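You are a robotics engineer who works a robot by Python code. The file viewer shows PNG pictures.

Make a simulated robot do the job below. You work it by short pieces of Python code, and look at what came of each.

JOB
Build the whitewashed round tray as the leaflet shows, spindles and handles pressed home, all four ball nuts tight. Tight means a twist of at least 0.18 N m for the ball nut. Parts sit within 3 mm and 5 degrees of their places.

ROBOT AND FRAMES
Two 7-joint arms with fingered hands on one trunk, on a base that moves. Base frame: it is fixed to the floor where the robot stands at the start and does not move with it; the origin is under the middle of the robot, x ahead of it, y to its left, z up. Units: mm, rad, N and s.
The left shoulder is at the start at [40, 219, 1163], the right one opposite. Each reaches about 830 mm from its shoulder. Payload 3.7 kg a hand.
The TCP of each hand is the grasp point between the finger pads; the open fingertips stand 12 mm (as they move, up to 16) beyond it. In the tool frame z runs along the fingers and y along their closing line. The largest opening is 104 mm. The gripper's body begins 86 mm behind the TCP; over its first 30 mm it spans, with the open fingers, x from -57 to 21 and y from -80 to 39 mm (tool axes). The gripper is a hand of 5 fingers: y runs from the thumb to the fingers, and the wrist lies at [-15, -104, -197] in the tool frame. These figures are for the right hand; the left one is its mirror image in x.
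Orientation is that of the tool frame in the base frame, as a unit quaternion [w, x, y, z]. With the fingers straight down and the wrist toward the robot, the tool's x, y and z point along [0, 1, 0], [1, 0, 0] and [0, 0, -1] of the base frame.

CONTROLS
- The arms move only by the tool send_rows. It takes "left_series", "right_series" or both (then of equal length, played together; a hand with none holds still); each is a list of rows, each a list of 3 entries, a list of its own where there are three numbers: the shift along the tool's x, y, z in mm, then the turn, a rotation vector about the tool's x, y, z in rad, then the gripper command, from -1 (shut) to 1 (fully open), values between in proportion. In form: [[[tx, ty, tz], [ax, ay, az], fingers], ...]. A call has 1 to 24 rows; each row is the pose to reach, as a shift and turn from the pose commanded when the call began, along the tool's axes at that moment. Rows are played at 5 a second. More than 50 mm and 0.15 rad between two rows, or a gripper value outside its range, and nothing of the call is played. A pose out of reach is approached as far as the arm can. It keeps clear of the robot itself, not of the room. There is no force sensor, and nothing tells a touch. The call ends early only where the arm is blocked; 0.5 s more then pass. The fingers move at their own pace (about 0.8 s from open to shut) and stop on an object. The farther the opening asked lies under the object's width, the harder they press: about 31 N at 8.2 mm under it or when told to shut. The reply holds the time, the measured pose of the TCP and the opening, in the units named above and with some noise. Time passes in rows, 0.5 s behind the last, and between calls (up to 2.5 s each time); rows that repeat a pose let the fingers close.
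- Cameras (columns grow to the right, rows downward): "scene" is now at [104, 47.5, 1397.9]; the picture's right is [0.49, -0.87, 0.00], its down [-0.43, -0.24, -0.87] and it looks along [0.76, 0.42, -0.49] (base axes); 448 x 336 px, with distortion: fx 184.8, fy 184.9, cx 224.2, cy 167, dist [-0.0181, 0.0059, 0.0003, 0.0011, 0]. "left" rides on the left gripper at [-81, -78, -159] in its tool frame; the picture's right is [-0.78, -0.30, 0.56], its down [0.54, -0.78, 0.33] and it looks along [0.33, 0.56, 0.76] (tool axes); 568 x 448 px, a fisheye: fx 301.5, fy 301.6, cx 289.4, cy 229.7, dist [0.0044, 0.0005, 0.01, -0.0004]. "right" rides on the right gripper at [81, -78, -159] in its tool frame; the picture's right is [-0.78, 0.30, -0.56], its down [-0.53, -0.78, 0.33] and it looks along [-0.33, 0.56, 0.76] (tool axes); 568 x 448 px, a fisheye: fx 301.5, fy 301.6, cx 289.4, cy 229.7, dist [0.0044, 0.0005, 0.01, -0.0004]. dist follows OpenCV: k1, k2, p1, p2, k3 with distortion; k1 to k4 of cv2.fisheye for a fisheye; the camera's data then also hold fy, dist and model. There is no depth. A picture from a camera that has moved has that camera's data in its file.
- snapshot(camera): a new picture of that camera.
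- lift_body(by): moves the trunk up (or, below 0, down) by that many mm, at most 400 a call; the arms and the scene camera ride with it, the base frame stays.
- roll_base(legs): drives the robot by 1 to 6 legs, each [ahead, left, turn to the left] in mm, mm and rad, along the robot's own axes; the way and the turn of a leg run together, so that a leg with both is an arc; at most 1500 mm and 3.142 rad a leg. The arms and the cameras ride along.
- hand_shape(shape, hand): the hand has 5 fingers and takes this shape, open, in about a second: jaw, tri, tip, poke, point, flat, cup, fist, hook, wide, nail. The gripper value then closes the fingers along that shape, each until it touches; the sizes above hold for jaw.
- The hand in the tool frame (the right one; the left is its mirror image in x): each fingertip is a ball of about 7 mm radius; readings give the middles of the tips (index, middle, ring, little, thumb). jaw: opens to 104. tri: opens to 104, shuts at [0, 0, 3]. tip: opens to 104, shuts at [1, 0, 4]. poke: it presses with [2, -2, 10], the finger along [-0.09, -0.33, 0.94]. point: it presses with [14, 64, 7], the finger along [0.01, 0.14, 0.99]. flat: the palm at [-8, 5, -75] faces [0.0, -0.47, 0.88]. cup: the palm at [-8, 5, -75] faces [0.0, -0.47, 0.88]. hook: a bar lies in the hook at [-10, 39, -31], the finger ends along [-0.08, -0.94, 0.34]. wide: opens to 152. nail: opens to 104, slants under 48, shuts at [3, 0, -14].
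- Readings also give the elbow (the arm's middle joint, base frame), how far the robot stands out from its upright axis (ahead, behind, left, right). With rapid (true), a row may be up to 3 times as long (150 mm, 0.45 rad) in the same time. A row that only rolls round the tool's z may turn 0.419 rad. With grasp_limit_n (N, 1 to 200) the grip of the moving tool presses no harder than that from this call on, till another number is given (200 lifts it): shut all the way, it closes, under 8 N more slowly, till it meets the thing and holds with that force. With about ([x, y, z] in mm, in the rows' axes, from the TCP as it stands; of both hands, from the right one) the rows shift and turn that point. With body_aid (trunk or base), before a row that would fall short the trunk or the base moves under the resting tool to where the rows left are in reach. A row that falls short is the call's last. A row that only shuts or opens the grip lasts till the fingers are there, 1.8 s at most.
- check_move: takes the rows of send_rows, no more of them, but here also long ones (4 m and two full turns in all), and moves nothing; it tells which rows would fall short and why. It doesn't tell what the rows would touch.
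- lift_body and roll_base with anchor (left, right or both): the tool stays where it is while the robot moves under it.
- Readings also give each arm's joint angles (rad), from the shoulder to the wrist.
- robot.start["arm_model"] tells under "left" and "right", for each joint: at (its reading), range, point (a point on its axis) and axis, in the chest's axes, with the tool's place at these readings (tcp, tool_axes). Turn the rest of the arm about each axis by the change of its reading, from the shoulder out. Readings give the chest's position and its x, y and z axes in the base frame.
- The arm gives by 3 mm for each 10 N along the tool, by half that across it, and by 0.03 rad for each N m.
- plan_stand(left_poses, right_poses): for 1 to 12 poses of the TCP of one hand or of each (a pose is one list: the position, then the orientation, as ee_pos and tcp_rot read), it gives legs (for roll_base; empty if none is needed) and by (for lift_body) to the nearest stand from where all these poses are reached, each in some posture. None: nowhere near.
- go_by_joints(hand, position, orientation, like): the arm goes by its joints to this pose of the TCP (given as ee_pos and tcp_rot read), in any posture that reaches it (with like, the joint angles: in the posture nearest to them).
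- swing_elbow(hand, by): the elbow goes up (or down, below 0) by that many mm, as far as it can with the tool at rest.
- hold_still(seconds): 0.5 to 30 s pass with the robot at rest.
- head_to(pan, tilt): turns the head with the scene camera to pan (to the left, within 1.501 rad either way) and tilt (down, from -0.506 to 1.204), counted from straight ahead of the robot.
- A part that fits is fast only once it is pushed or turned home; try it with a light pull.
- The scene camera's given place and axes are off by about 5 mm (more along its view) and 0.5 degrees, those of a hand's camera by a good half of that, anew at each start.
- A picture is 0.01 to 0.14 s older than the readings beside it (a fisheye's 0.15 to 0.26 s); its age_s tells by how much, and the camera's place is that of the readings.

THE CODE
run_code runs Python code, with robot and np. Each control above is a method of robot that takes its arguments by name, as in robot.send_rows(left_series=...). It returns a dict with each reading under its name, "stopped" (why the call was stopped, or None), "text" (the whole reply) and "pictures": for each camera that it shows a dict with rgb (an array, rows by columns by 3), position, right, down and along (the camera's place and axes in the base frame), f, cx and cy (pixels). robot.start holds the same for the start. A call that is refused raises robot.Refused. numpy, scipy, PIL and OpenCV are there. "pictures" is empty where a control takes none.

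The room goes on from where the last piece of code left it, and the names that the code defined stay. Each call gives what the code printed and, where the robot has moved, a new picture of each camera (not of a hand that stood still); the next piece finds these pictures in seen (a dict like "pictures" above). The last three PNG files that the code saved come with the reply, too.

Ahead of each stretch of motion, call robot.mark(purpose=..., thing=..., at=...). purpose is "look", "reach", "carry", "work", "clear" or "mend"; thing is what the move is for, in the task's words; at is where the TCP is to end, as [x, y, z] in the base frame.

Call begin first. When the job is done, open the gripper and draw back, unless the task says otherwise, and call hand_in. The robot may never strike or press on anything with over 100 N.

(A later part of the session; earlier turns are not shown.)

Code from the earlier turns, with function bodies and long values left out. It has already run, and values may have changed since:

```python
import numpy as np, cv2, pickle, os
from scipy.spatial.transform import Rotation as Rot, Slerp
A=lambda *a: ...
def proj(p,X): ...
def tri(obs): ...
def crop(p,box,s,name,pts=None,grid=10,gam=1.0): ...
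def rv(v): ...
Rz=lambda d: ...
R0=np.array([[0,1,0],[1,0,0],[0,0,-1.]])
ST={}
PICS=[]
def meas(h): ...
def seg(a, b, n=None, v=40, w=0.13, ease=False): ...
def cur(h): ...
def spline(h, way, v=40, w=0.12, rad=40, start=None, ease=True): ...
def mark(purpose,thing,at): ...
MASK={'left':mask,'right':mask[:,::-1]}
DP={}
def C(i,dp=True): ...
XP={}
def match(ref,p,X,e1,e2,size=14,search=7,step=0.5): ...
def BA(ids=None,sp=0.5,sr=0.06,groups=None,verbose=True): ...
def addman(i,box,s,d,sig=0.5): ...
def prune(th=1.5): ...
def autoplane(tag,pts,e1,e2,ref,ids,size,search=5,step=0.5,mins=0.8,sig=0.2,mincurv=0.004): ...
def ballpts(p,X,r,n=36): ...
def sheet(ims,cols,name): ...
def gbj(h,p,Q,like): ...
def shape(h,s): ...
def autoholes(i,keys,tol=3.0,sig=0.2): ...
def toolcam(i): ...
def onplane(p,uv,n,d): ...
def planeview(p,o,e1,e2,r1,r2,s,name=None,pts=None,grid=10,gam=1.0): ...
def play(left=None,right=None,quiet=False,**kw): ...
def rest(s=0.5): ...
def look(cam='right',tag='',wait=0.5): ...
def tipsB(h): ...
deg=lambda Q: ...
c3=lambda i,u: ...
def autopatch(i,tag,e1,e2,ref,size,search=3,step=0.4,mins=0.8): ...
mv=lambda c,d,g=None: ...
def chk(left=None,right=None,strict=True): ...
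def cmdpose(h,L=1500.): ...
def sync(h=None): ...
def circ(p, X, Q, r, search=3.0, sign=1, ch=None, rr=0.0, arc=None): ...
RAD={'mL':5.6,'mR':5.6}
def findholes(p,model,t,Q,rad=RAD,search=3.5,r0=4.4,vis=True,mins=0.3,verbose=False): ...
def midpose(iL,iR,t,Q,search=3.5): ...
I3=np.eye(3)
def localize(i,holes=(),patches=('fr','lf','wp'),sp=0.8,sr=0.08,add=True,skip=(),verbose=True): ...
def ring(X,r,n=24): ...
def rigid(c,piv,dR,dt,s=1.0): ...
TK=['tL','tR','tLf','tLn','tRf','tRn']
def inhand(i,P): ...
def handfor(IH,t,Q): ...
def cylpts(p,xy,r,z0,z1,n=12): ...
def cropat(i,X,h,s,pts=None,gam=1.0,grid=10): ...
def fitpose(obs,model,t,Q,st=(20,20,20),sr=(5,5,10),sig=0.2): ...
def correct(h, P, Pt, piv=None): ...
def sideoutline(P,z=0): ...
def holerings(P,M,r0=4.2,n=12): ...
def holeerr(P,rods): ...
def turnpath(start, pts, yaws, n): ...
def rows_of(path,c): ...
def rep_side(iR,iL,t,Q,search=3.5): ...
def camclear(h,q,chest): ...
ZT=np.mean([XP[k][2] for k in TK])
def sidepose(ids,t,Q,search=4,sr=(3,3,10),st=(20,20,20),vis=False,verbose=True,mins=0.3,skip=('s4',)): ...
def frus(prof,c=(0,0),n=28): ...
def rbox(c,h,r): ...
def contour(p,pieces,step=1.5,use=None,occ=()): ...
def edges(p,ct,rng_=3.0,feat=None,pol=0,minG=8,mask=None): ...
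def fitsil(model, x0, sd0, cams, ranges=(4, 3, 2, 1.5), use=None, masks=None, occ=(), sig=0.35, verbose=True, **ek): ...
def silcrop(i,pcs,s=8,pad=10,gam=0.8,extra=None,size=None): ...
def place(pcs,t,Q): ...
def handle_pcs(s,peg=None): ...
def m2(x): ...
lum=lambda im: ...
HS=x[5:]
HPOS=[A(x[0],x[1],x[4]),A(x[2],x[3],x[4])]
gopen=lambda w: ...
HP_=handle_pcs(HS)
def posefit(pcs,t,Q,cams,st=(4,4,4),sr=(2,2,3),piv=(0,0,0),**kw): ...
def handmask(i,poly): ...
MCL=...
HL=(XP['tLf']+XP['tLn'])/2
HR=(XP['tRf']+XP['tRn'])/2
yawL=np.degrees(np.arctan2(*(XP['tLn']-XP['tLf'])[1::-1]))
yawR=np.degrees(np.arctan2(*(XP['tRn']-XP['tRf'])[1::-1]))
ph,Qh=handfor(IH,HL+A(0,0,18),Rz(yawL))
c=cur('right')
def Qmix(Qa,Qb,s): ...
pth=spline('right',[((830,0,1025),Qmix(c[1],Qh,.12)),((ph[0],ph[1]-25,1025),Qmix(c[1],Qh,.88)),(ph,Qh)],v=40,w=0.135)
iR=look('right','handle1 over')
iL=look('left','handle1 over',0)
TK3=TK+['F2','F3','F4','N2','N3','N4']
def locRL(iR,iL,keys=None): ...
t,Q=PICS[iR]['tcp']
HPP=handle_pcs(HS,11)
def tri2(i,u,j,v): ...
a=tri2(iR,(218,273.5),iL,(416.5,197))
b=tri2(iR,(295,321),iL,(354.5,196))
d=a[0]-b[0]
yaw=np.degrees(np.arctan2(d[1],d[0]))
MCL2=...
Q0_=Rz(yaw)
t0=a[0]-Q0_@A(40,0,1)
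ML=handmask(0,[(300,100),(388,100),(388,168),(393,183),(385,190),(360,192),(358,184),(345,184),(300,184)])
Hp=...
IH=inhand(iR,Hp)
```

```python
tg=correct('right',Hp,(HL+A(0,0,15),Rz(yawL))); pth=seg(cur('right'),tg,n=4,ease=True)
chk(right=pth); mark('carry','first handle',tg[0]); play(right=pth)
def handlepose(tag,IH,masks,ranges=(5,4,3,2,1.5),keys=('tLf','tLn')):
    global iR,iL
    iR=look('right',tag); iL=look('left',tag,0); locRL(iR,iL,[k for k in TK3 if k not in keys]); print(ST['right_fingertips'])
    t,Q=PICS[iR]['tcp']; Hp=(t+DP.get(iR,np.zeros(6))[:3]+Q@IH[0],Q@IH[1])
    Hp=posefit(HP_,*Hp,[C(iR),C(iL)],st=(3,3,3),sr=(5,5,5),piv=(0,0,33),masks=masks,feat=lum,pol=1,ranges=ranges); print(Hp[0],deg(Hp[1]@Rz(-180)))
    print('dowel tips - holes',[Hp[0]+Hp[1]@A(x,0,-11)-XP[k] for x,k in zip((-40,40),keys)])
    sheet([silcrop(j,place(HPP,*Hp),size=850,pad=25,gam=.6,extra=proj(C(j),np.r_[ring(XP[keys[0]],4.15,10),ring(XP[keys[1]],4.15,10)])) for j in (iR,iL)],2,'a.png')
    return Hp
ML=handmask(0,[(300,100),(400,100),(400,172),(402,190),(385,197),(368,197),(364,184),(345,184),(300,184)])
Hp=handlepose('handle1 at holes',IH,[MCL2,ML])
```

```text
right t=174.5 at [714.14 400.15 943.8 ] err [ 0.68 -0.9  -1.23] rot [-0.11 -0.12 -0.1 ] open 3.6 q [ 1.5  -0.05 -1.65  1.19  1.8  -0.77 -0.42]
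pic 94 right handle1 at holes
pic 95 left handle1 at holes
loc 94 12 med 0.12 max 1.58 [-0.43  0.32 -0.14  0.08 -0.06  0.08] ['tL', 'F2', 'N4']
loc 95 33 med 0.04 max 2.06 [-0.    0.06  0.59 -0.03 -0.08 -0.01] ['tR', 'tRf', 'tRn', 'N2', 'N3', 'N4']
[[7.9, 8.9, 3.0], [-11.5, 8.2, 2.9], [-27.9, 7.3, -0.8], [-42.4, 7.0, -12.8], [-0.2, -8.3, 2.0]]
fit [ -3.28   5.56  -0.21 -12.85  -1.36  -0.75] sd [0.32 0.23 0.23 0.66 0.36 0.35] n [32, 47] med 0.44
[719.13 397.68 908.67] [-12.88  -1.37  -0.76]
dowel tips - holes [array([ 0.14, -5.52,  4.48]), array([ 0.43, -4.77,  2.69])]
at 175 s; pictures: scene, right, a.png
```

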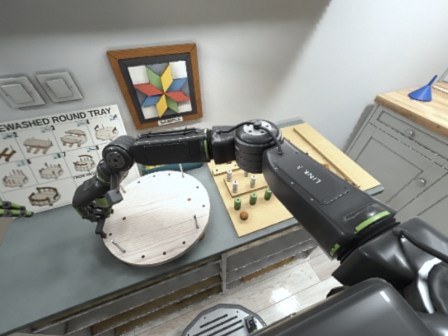

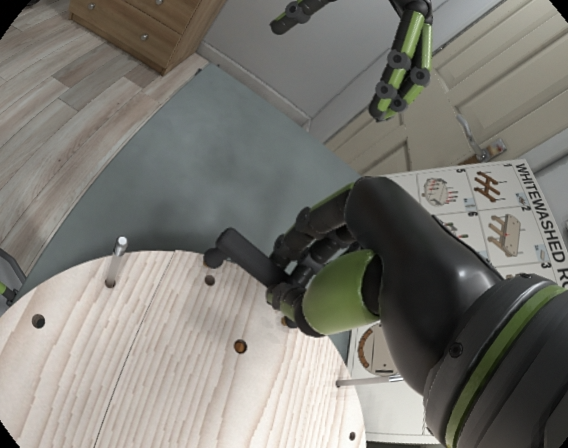

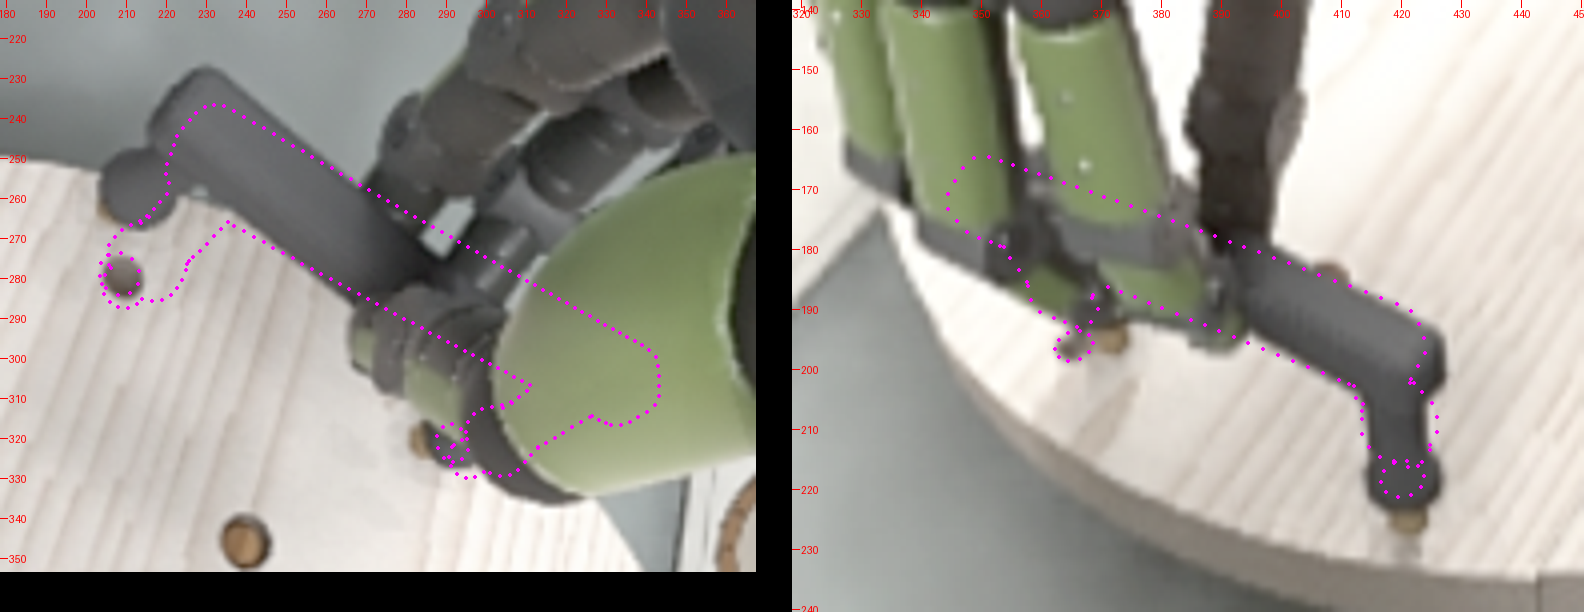

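```python
c=cur('right'); mark('mend','first handle',c[0]+A(0,0,3))
play(right=[mv(c,(0,0,3)),mv(c,(0,0,3))],grasp_limit_n=10); print(ST['right_fingertips'])
j1=look('right','10N',0); j2=look('right','10N',1.0); print(ST['right_opening'],ST['right_fingertips']); j3=look('left','10N',0)
sheet([crop(PICS[j],(180,200,350,350),5,None,gam=.6) for j in (j1,j2)],2,'a.png'); crop(PICS[j3],(320,140,460,240),7,'b.png',gam=.6);
```

```text
right t=175.9 at [713.21 399.97 947.2 ] err [-0.25 -1.08 -0.83] rot [-0.2   0.02 -0.21] open 4.4 q [ 1.5  -0.05 -1.64  1.19  1.8  -0.78 -0.42]
[[7.4, 8.4, 3.5], [-11.5, 8.2, 2.9], [-26.8, 6.3, -0.8], [-42.4, 7.0, -12.8], [0.3, -10.5, 3.5]]
pic 96 right 10N
pic 97 right 10N
5.5 [[6.0, 8.5, 2.5], [-11.5, 8.2, 2.9], [-26.9, 7.8, -0.7], [-42.4, 7.0, -12.8], [0.3, -10.5, 3.5]]
pic 98 left 10N
at 177 s; pictures: scene, right, a.png, b.png
```

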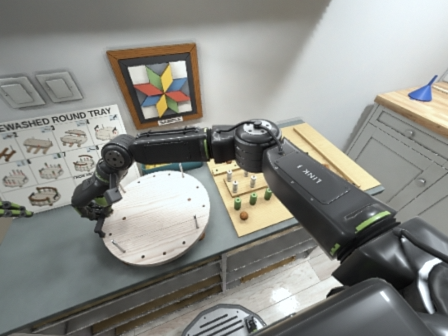

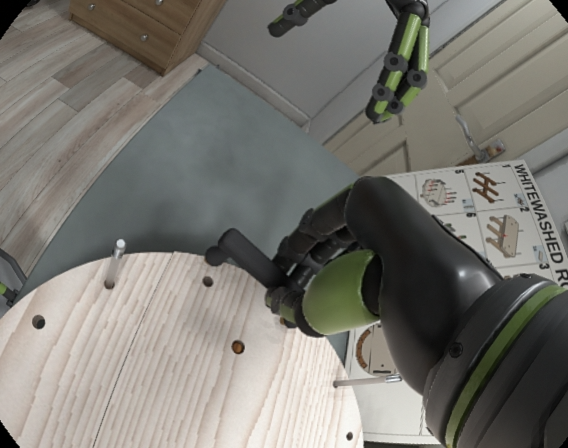

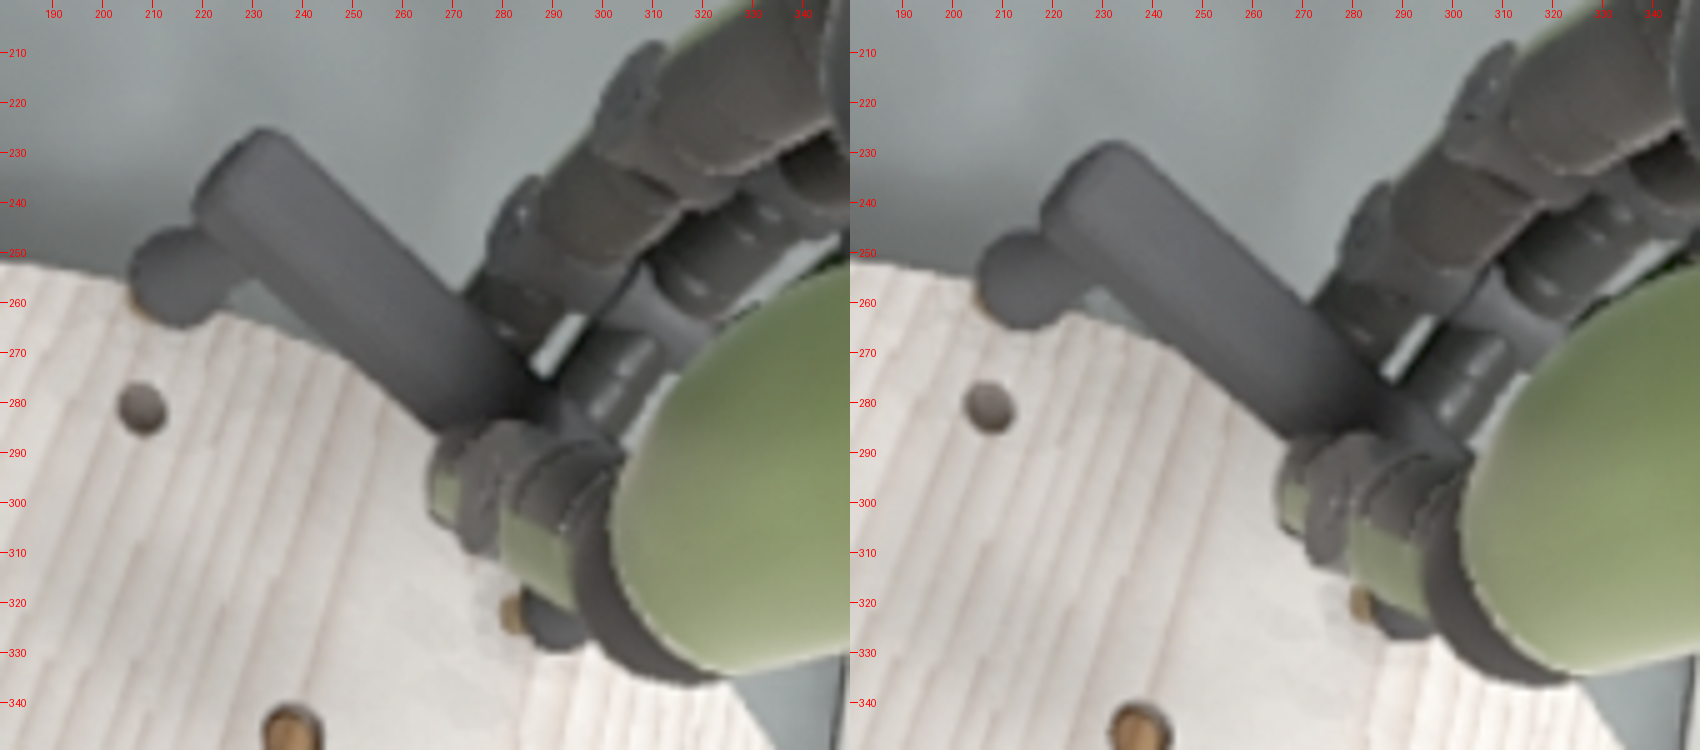

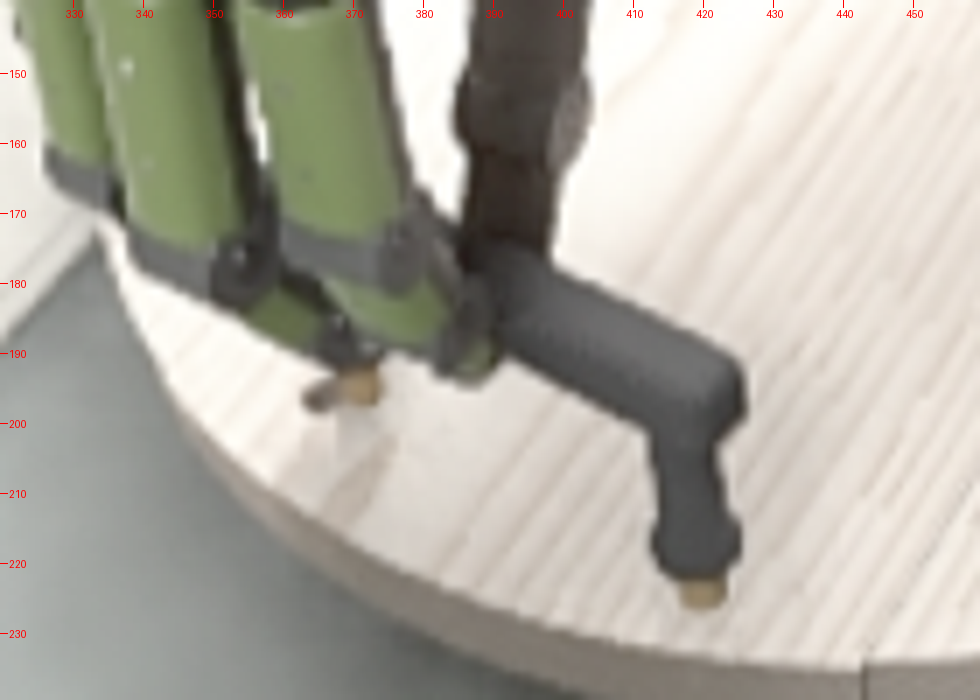

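```python
iR,iL=j2,j3; locRL(iR,iL,[k for k in TK3 if k not in ('tLf','tLn')])
a=tri2(iR,(214.5,256),iL,(419,218)); print(a)
b=tri2(iR,(283,321),iL,(371,195)); print(b)
d=a[0]-b[0]; yaw=np.degrees(np.arctan2(d[1],d[0])); print(yaw)
Q0_=Rz(yaw); t0=a[0]-Q0_@A(40,0,1)
ML=handmask(0,[(300,100),(402,100),(402,176),(392,180),(392,197),(378,197),(376,190),(345,190),(300,184)])
MCL=handmask(0,[(268,259),(278,235),(310,205),(345,180),(380,172),(568,280),(568,448),(420,448),(385,330),(330,343),(300,337),(292,323),(264,310),(260,288),(268,282),(296,284),(286,276)])
Hp=posefit(HP_,t0,Q0_,[C(iR),C(iL)],st=(3,3,3),sr=(8,5,5),piv=(0,0,33),masks=[MCL,ML],feat=lum,pol=1,ranges=(7,6,5,4,3,2,1.5)); print(Hp[0],deg(Hp[1]@Rz(-180)))
IH=inhand(iR,Hp); print(IH[0],IH[0]+IH[1]@A(0,0,33),deg(IH[1]@(R0.T@Rz(90)).T))
tp=tipsB('right')+DP[iR][:3]; print('tips in handle frame',(tp-Hp[0])@Hp[1])
sheet([silcrop(j,place(HPP,*Hp),size=850,pad=25,gam=.6,extra=np.concatenate([ballpts(C(j),x,7,16) for x in tp[[0,1,4]]])) for j in (iR,iL)],2,'a.png')
```

```text
loc 97 12 med 0.11 max 1.94 [ 0.15  0.48 -0.45  0.08 -0.06  0.05] ['tL', 'F2', 'N4']
loc 98 32 med 0.05 max 2.10 [ 0.06  0.07  0.54 -0.04 -0.09  0.  ] ['tR', 'tRf', 'N2', 'N3', 'N4']
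(array([672.45, 411.86, 913.06]), array([0.72, 0.49]))
(array([751.34, 397.61, 897.48]), array([0.25, 0.17]))
169.75690836757326
fit [ 1.52 -3.69 -1.48  5.28  3.15 -0.07] sd [0.09 0.1  0.13 0.23 0.18 0.16] n [118, 88] med 0.19
[711.53 404.1  910.78] [  4.99   3.61 -10.31]
[ 2.07 -0.2  35.8 ] [-0.09 -0.13  2.87] [0.39 3.75 8.03]
tips in handle frame [[  7.25  -7.69  32.99]
 [-10.11  -9.84  33.73]
 [-25.15 -11.55  38.34]
 [-39.79 -12.78  51.42]
 [ -1.1   10.32  32.32]]
at 177 s; pictures: a.png
```

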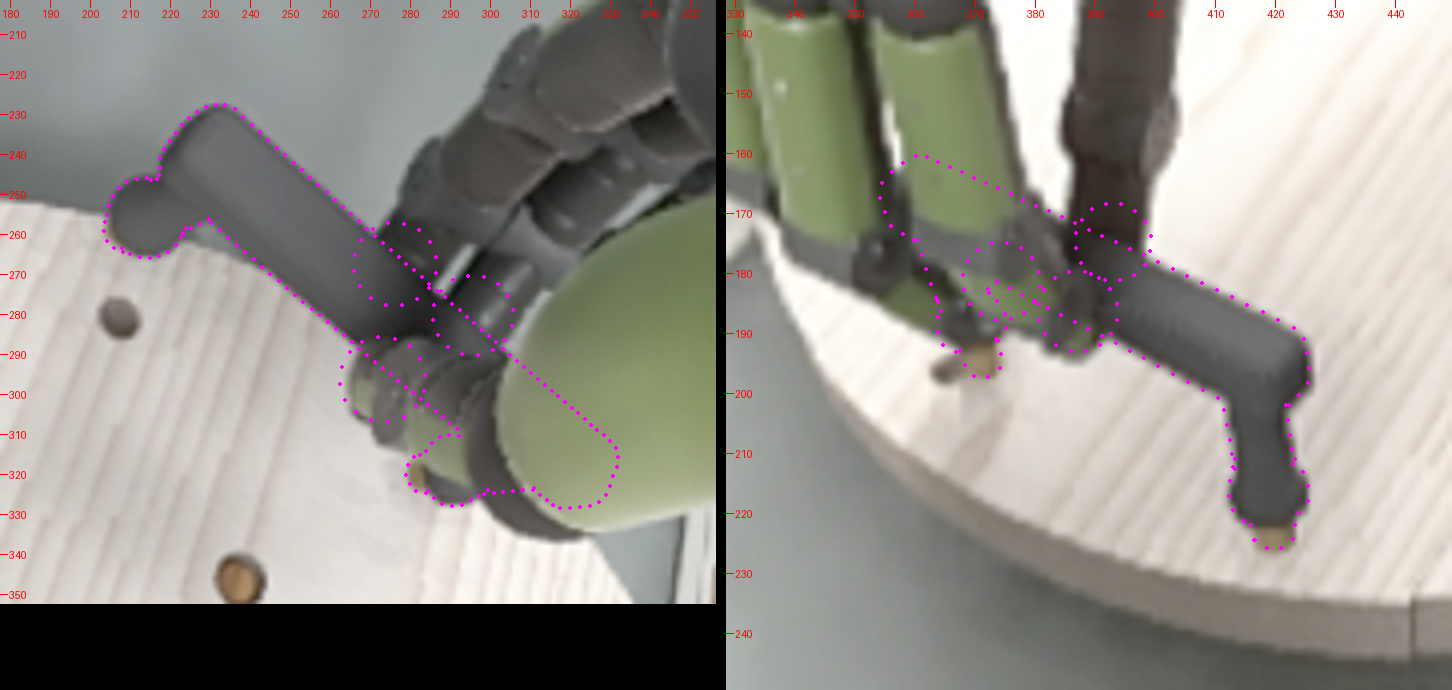

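```python
tg=correct('right',Hp,(HL+A(0,0,14.5),Rz(yawL))); pth=seg(cur('right'),tg,n=4,ease=True)
chk(right=pth); mark('carry','first handle',tg[0]); play(right=pth)
ML=handmask(0,[(300,100),(402,100),(402,174),(394,178),(394,195),(376,195),(372,188),(345,188),(300,184)])
Hp=handlepose('handle1 at holes',IH,[MCL,ML],ranges=(7,6,5,4,3,2,1.5))
```

```text
right t=178.1 at [718.97 401.3  946.1 ] err [ 0.07  0.55 -0.11] rot [-0.11  0.01  0.24] open 5.5 q [ 1.49 -0.13 -1.6   1.04  1.85 -0.94 -0.69]
pic 99 right handle1 at holes
pic 100 left handle1 at holes
loc 99 7 med 0.07 max 1.56 [-1.09 -1.11 -0.18  0.03 -0.03  0.05] ['tL', 'N4']
loc 100 32 med 0.04 max 2.14 [ 0.03 -0.    0.62 -0.03 -0.09  0.  ] ['tR', 'tRf', 'N2', 'N3', 'N4']
[[6.0, 8.5, 2.5], [-11.5, 8.2, 2.9], [-26.9, 7.8, -0.7], [-42.4, 7.0, -12.8], [0.3, -10.5, 3.5]]
fit [ 1.52 -0.1  -0.64  0.29 -0.27 -0.28] sd [0.09 0.11 0.14 0.23 0.18 0.15] n [124, 79] med 0.17
[719.14 399.85 909.43] [ 0.37 -0.23  0.01]
dowel tips - holes [array([-0.04, -0.41,  4.11]), array([ 0.23, -0.5 ,  4.02])]
at 179 s; pictures: scene, right, a.png
```

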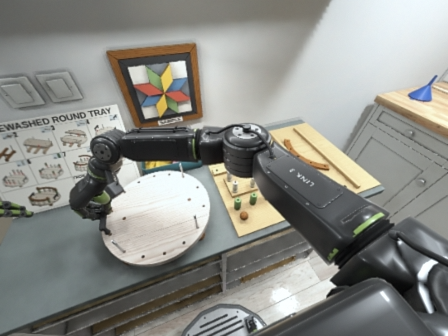

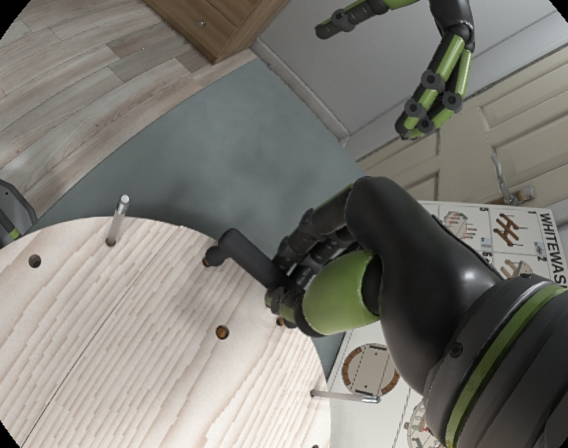

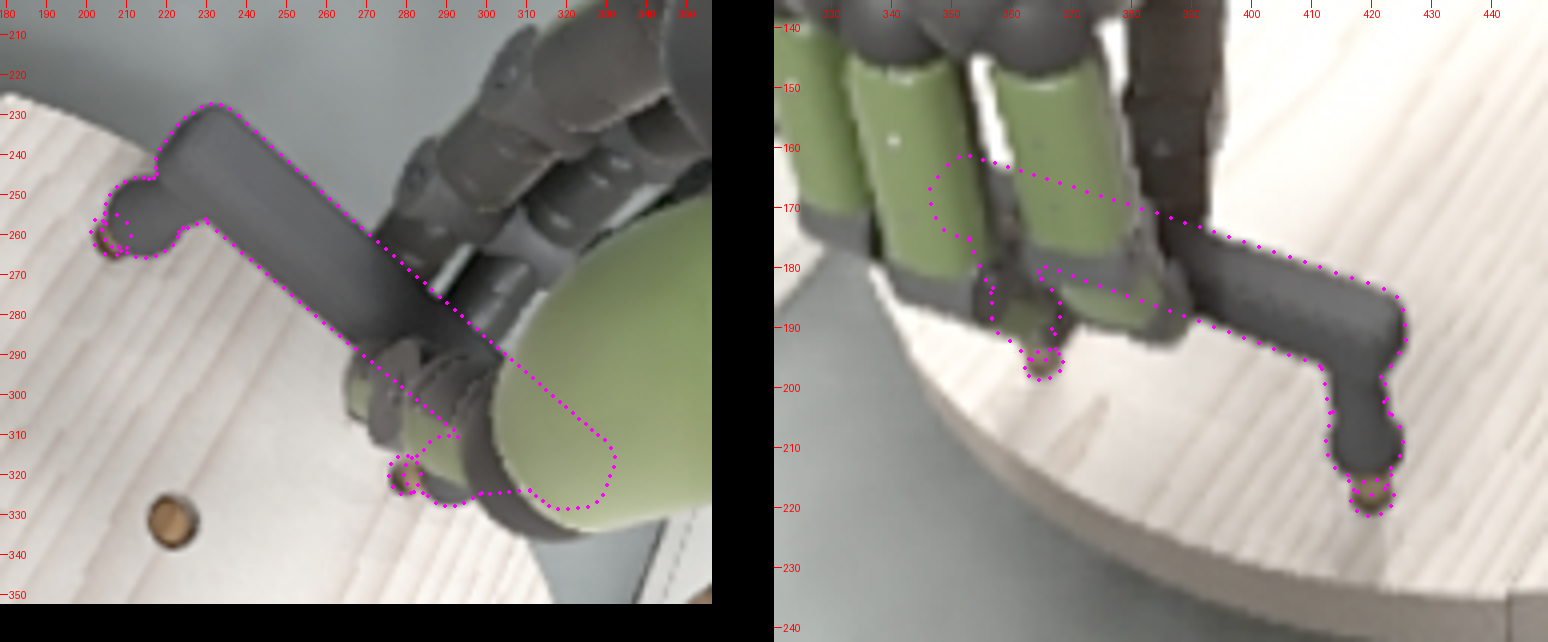

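```python
IH=inhand(iR,Hp)
c=cur('right'); mark('work','first handle',c[0]+A(0,0,-17))
play(right=[mv(c,(0,0.4,-2)),mv(c,(0,0.4,-5)),mv(c,(0,0.4,-9)),mv(c,(0,0.4,-13)),mv(c,(0,0.4,-17))])
ML=handmask(0,[(300,100),(402,100),(402,182),(396,186),(396,203),(376,203),(372,196),(345,196),(300,192)])
Hp=handlepose('handle1 pushed',IH,[MCL,ML],ranges=(7,6,5,4,3,2,1.5))
```

```text
right t=179.8 at [719.92 402.11 931.5 ] err [1.02 0.96 2.29] rot [ 0.01 -0.    0.13] open 6.2 q [ 1.46 -0.14 -1.61  1.02  1.84 -0.93 -0.71]
pic 101 right handle1 pushed
pic 102 left handle1 pushed
loc 101 6 med 0.14 max 1.83 [-0.43 -0.26 -0.36  0.04 -0.04  0.06] ['tL', 'N4']
loc 102 32 med 0.04 max 2.13 [ 0.06 -0.03  0.52 -0.04 -0.09  0.01] ['tL', 'tR', 'N2', 'N3', 'N4']
[[6.0, 8.5, 2.5], [-11.5, 8.2, 2.9], [-26.9, 7.8, -0.7], [-42.4, 7.0, -12.8], [0.3, -10.5, 3.5]]
fit [-1.18 -1.12  1.76 -0.81  0.08 -0.09] sd [0.09 0.11 0.15 0.22 0.2  0.16] n [127, 69] med 0.16
[719.84 399.91 894.8 ] [-0.44 -0.15 -0.08]
dowel tips - holes [array([  0.64,  -0.57, -10.57]), array([  0.91,  -0.53, -10.55])]
at 180 s; pictures: scene, right, a.png
```

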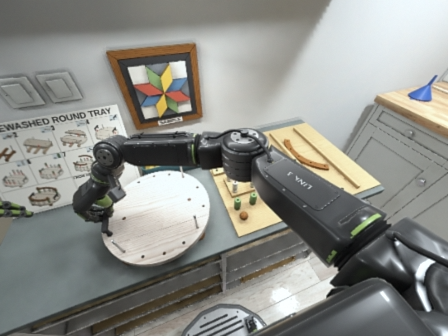

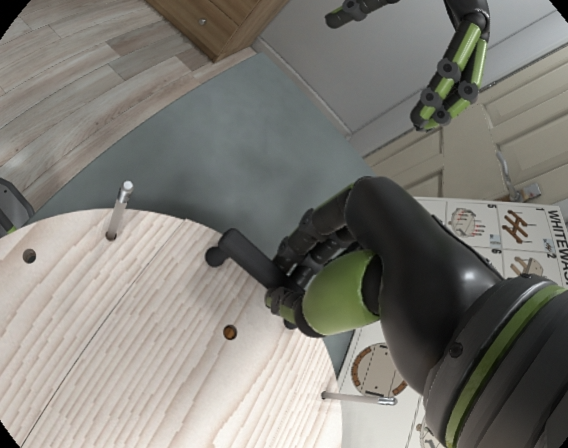

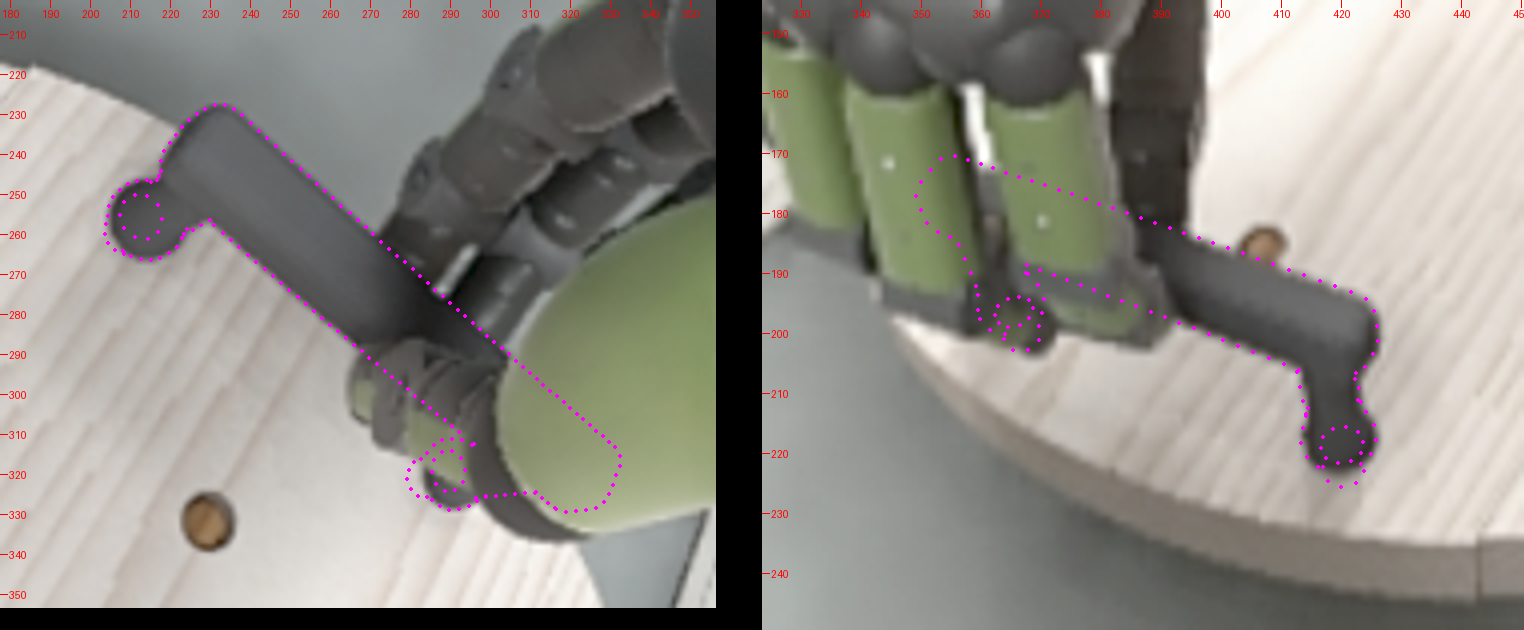

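```python
def traystate(iL,keys):
    p=C(iL); o={}
    for k in keys:
        c=circ(p,XP[k],I3,RAD.get(k,4.2),3,rr=1)
        if c and c['score']>0.3: o[k]=(c['uv']-proj(p,XP[k])).round(1).tolist()
    return o
c=cur('right'); z0=c[0][2]+2.3
mark('work','first handle',c[0]+A(0,0,-4.5)); play(right=[mv(c,(0,0,-2.5)),mv(c,(0,0,-4.5))])
j=look('left','press',0); DP[j]=DP[iL]; print(traystate(j,['tL','tR','tRf','tRn','N3','F3']))
c=cur('right'); mark('work','first handle',np.r_[c[0][:2],z0+3.5]); play(right=[mv(c,(0,0,z0-c[0][2])),mv(c,(0,0,z0+3.5-c[0][2]))])
Hp=handlepose('handle1 pull',IH,[MCL,ML],ranges=(4,3,2,1.5)); print(traystate(iL,['tL','tR','tRf','tRn','N3','F3']))
sheet([crop(PICS[k],(380,150,470,250),9,None,gam=.7) for k in (j,iL)],2,'b.png')
```

```text
right t=181.0 at [721.25 401.39 927.9 ] err [2.35 0.24 3.19] rot [-0.01 -0.12  0.13] open 6.7 q [ 1.45 -0.14 -1.6   1.01  1.84 -0.93 -0.71]
pic 103 left press
{'tL': [-0.2, 0.1], 'tR': [-0.2, -0.1], 'tRf': [0.0, -0.1], 'tRn': [-0.2, 0.0], 'N3': [-0.4, -0.0]}
right t=181.8 at [720.33 400.67 934.  ] err [ 1.43 -0.48 -1.01] rot [-0.11  0.01  0.13] open 7.0 q [ 1.46 -0.14 -1.6   1.03  1.83 -0.94 -0.7 ]
pic 104 right handle1 pull
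pic 105 left handle1 pull
loc 104 6 med 0.16 max 2.59 [-1.45 -0.81  0.29  0.08 -0.14  0.08] ['tL', 'N4']
loc 105 32 med 0.06 max 2.16 [ 0.09  0.01  0.48 -0.05 -0.1   0.01] ['tRf', 'tRn', 'N2', 'N3', 'N4']
[[6.0, 8.5, 2.5], [-10.7, 7.1, 2.7], [-28.3, 6.6, 0.4], [-42.4, 7.0, -12.8], [1.0, -11.0, 3.3]]
fit [-1.42 -0.72  1.06  0.43  0.28  0.13] sd [0.09 0.12 0.16 0.22 0.21 0.17] n [125, 68] med 0.14
[719.34 399.7  898.95] [0.8  0.06 0.13]
dowel tips - holes [array([ 0.1 , -0.39, -6.56]), array([ 0.37, -0.66, -6.25])]
{'tL': [-0.1, -2.3], 'tR': [-0.1, -0.3], 'tRf': [0.3, -0.0], 'tRn': [-0.2, 0.0], 'N3': [-0.2, -0.1]}
at 182 s; pictures: scene, a.png, b.png
```

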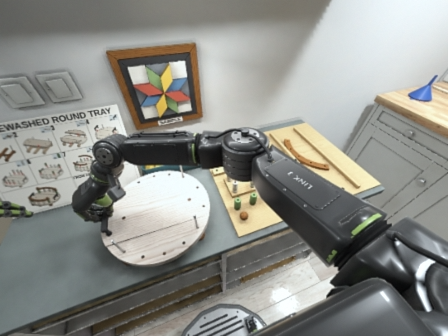

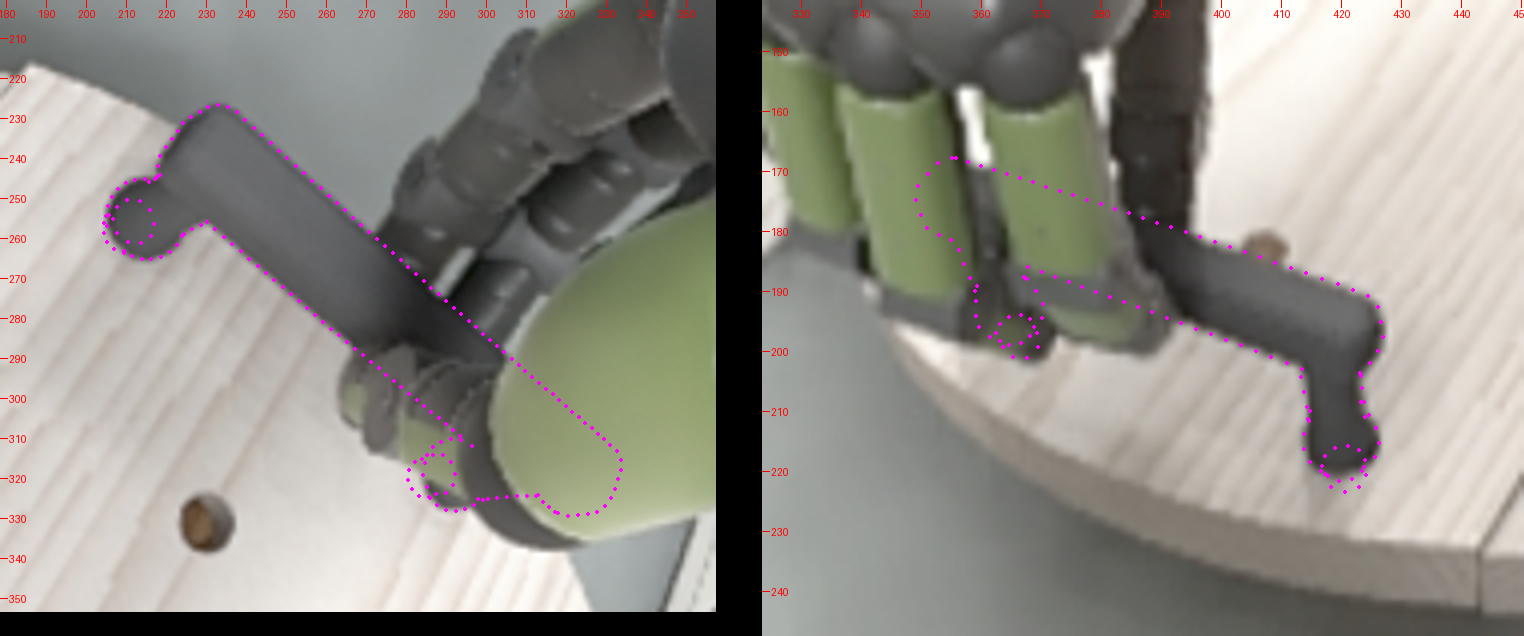

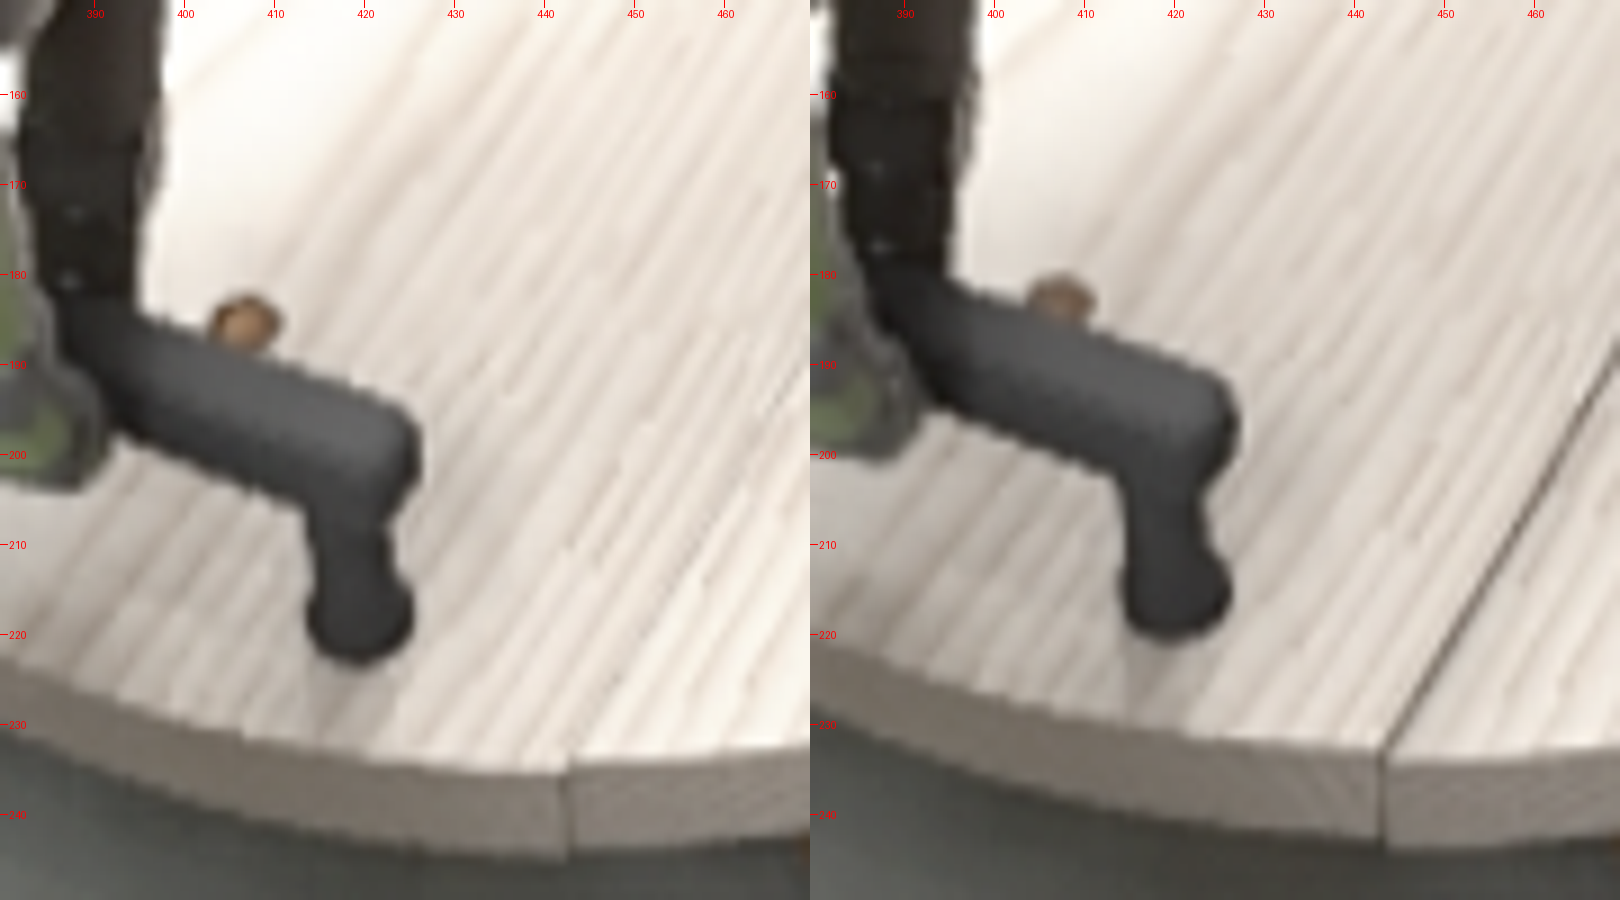

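```python
c=cur('right'); mark('clear','first handle',c[0]+A(0,0,30))
dn=mv(c,(0,0,-4.5)); h=HPOS[1]
pth=[dn,mv(dn,(0,0,0),gopen(34)),mv(dn,(0,0,22),gopen(34))]
pth+=spline('right',[((719,380,1000),Qmix(c[1],R0,.1)),((815,-60,1000),Qmix(c[1],R0,.85)),((h[0],h[1]+1,925),R0)],start=pth[-1],v=42,w=0.135)
print(len(pth)); chk(right=pth); mark('reach','second handle',pth[-1][0]); play(right=pth)
iR=look('right','over handle2'); iL=look('left','handle1 done',0); localize(iL,TK3,patches=('lf','wp'),add=False); print(traystate(iL,['tL','tR','tRf','tRn','N3','F3']))
Hp=posefit(HP_,h,Rz(90),[C(iR)],st=(3,3,.7),sr=(.3,.3,1),masks=[MASK['right']],feat=lum,pol=1); print(Hp[0],tipsB('right'))
H1=posefit(HP_,HL,Rz(yawL),[C(iL)],st=(.3,.3,2),sr=(.5,1,.3),feat=lum,pol=1); print(H1[0])
crop(PICS[iL],(330,130,480,250),9,'a.png');
```

```text
19
right t=188.2 at [ 841.7  -132.01  926.1 ] err [0.68 0.38 1.1 ] rot [0.25 0.04 0.19] open 33.6 q [ 1.7   0.96 -1.97  1.54  1.2  -0.77  0.8 ]
pic 106 right over handle2
pic 107 left handle1 done
loc 107 37 med 0.07 max 2.16 [ 0.63  0.49  0.49  0.01 -0.08 -0.05] ['tL', 'tR', 'tLf', 'tRf', 'F2', 'F3', 'F4', 'N2', 'N3', 'N4']
{'tL': [0.4, 0.1], 'tR': [-0.3, -0.1], 'tRf': [-0.1, -0.1], 'tRn': [-0.2, -0.0], 'N3': [-0.1, -0.1], 'F3': [-0.2, 0.1]}
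fit [-0.2   0.15 -0.03 -0.04 -0.07 -0.04] sd [0.25 0.16 0.57 0.22 0.22 0.16] n [135] med 0.09
[ 840.82 -133.24  862.94] [[ 865.48 -126.52  922.11]
 [ 865.64 -143.22  921.84]
 [ 864.8  -160.14  926.26]
 [ 867.55 -173.48  937.6 ]
 [ 815.1  -132.69  923.01]]
fit [-0.3  -0.43 -0.13  0.11 -0.22  0.26] sd [0.21 0.21 0.35 0.32 0.24 0.16] n [165] med 0.16
[718.79 399.94 894.16]
at 189 s; pictures: scene, right, a.png
```

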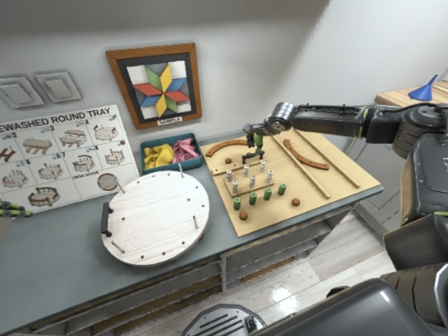

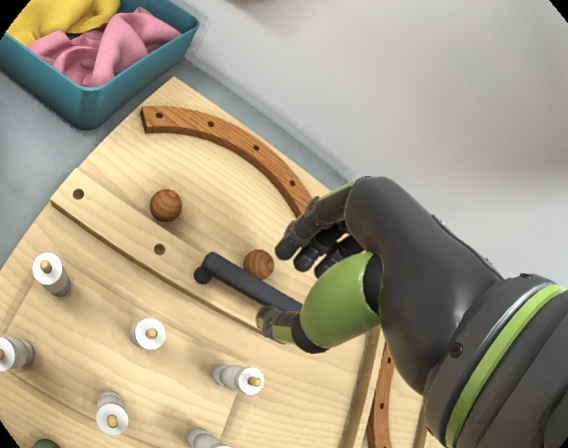

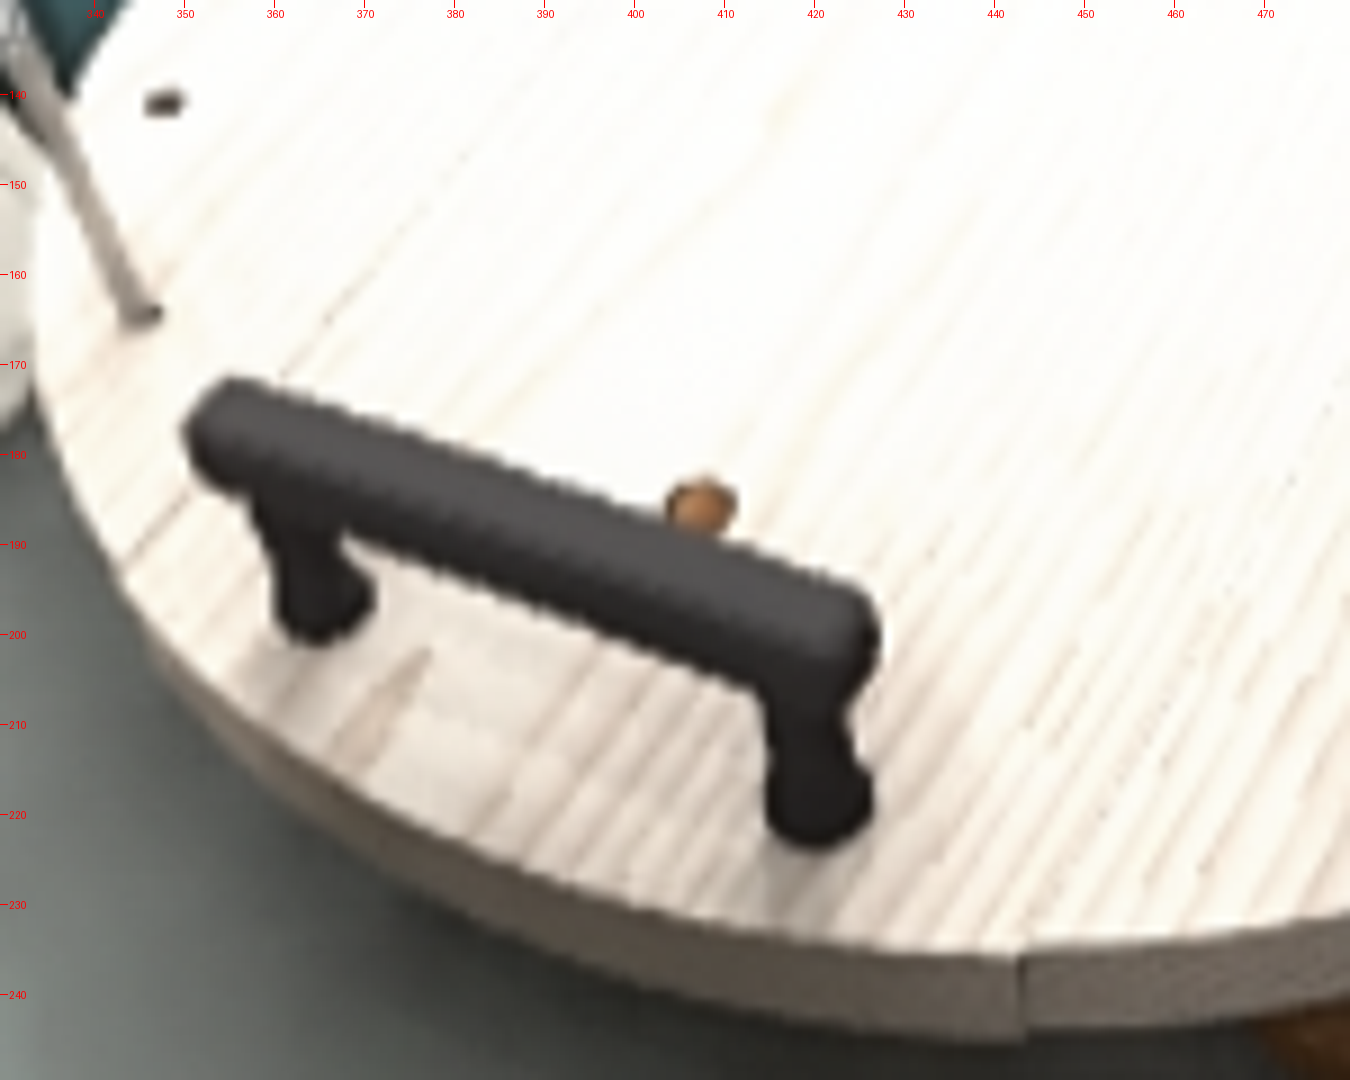

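```python
c=cur('right'); g=mv(c,(-0.3,-0.3,899.3-926.1))
mark('reach','second handle',g[0]); play(right=[mv(c,(-0.2,-0.2,-13)),g,mv(g,(0,0,0),-1)],grasp_limit_n=10)
print(ST['right_opening'],ST['right_fingertips'])
t,Q=meas('right'); IH=(Q.T@(Hp[0]-t),Q.T@Hp[1])
ph,Qh=handfor(IH,HR+A(0,0,20),Rz(yawR)); c=cur('right')
pth=[mv(c,(0,0,4)),mv(c,(0,0,14))]
pth+=spline('right',[((841,-132,960),),((825,-105,995),Qmix(c[1],Qh,.2)),((ph[0],ph[1]-40,995),Qmix(c[1],Qh,.88)),(ph,Qh)],v=40,w=0.135,start=pth[-1])
chk(right=pth+[mv(pth[-1],(0,0,-28))]); mark('carry','second handle',ph); play(right=pth)
TK3=['tL','tR','tRf','tRn','F2','F3','F4','N2','N3','N4']
iR=look('right','handle2 over'); iL=look('left','handle2 over',0); print(ST['right_opening'],ST['right_fingertips'])
t,Q=PICS[iR]['tcp']; Hp=(t+Q@IH[0],Q@IH[1])
sheet([silcrop(j,place(HPP,*Hp),size=850,pad=25,gam=.6) for j in (iR,iL)],2,'a.png')
```

```text
right t=191.1 at [ 840.08 -132.03  898.8 ] err [-0.63  0.65  0.6 ] rot [0.09 0.06 0.35] open 8.6 q [ 1.64  0.95 -1.97  1.53  1.14 -0.72  0.83]
8.6 [[5.8, 11.8, 3.4], [-11.4, 11.6, 3.9], [-28.5, 10.4, 1.1], [-43.2, 8.4, -12.3], [0.1, -13.1, 2.8]]
right t=195.5 at [716.6  123.07 951.6 ] err [-0.92 -0.37  1.45] rot [ 0.29  0.07 -0.37] open 7.3 q [ 1.58  0.67 -1.7   1.64  2.01 -0.94 -0.77]
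pic 108 right handle2 over
pic 109 left handle2 over
7.3 [[5.8, 11.8, 3.4], [-10.9, 11.6, 4.1], [-28.3, 9.5, 0.1], [-43.2, 8.4, -12.3], [1.4, -12.5, 2.7]]
at 196 s; pictures: scene, right, a.png
```

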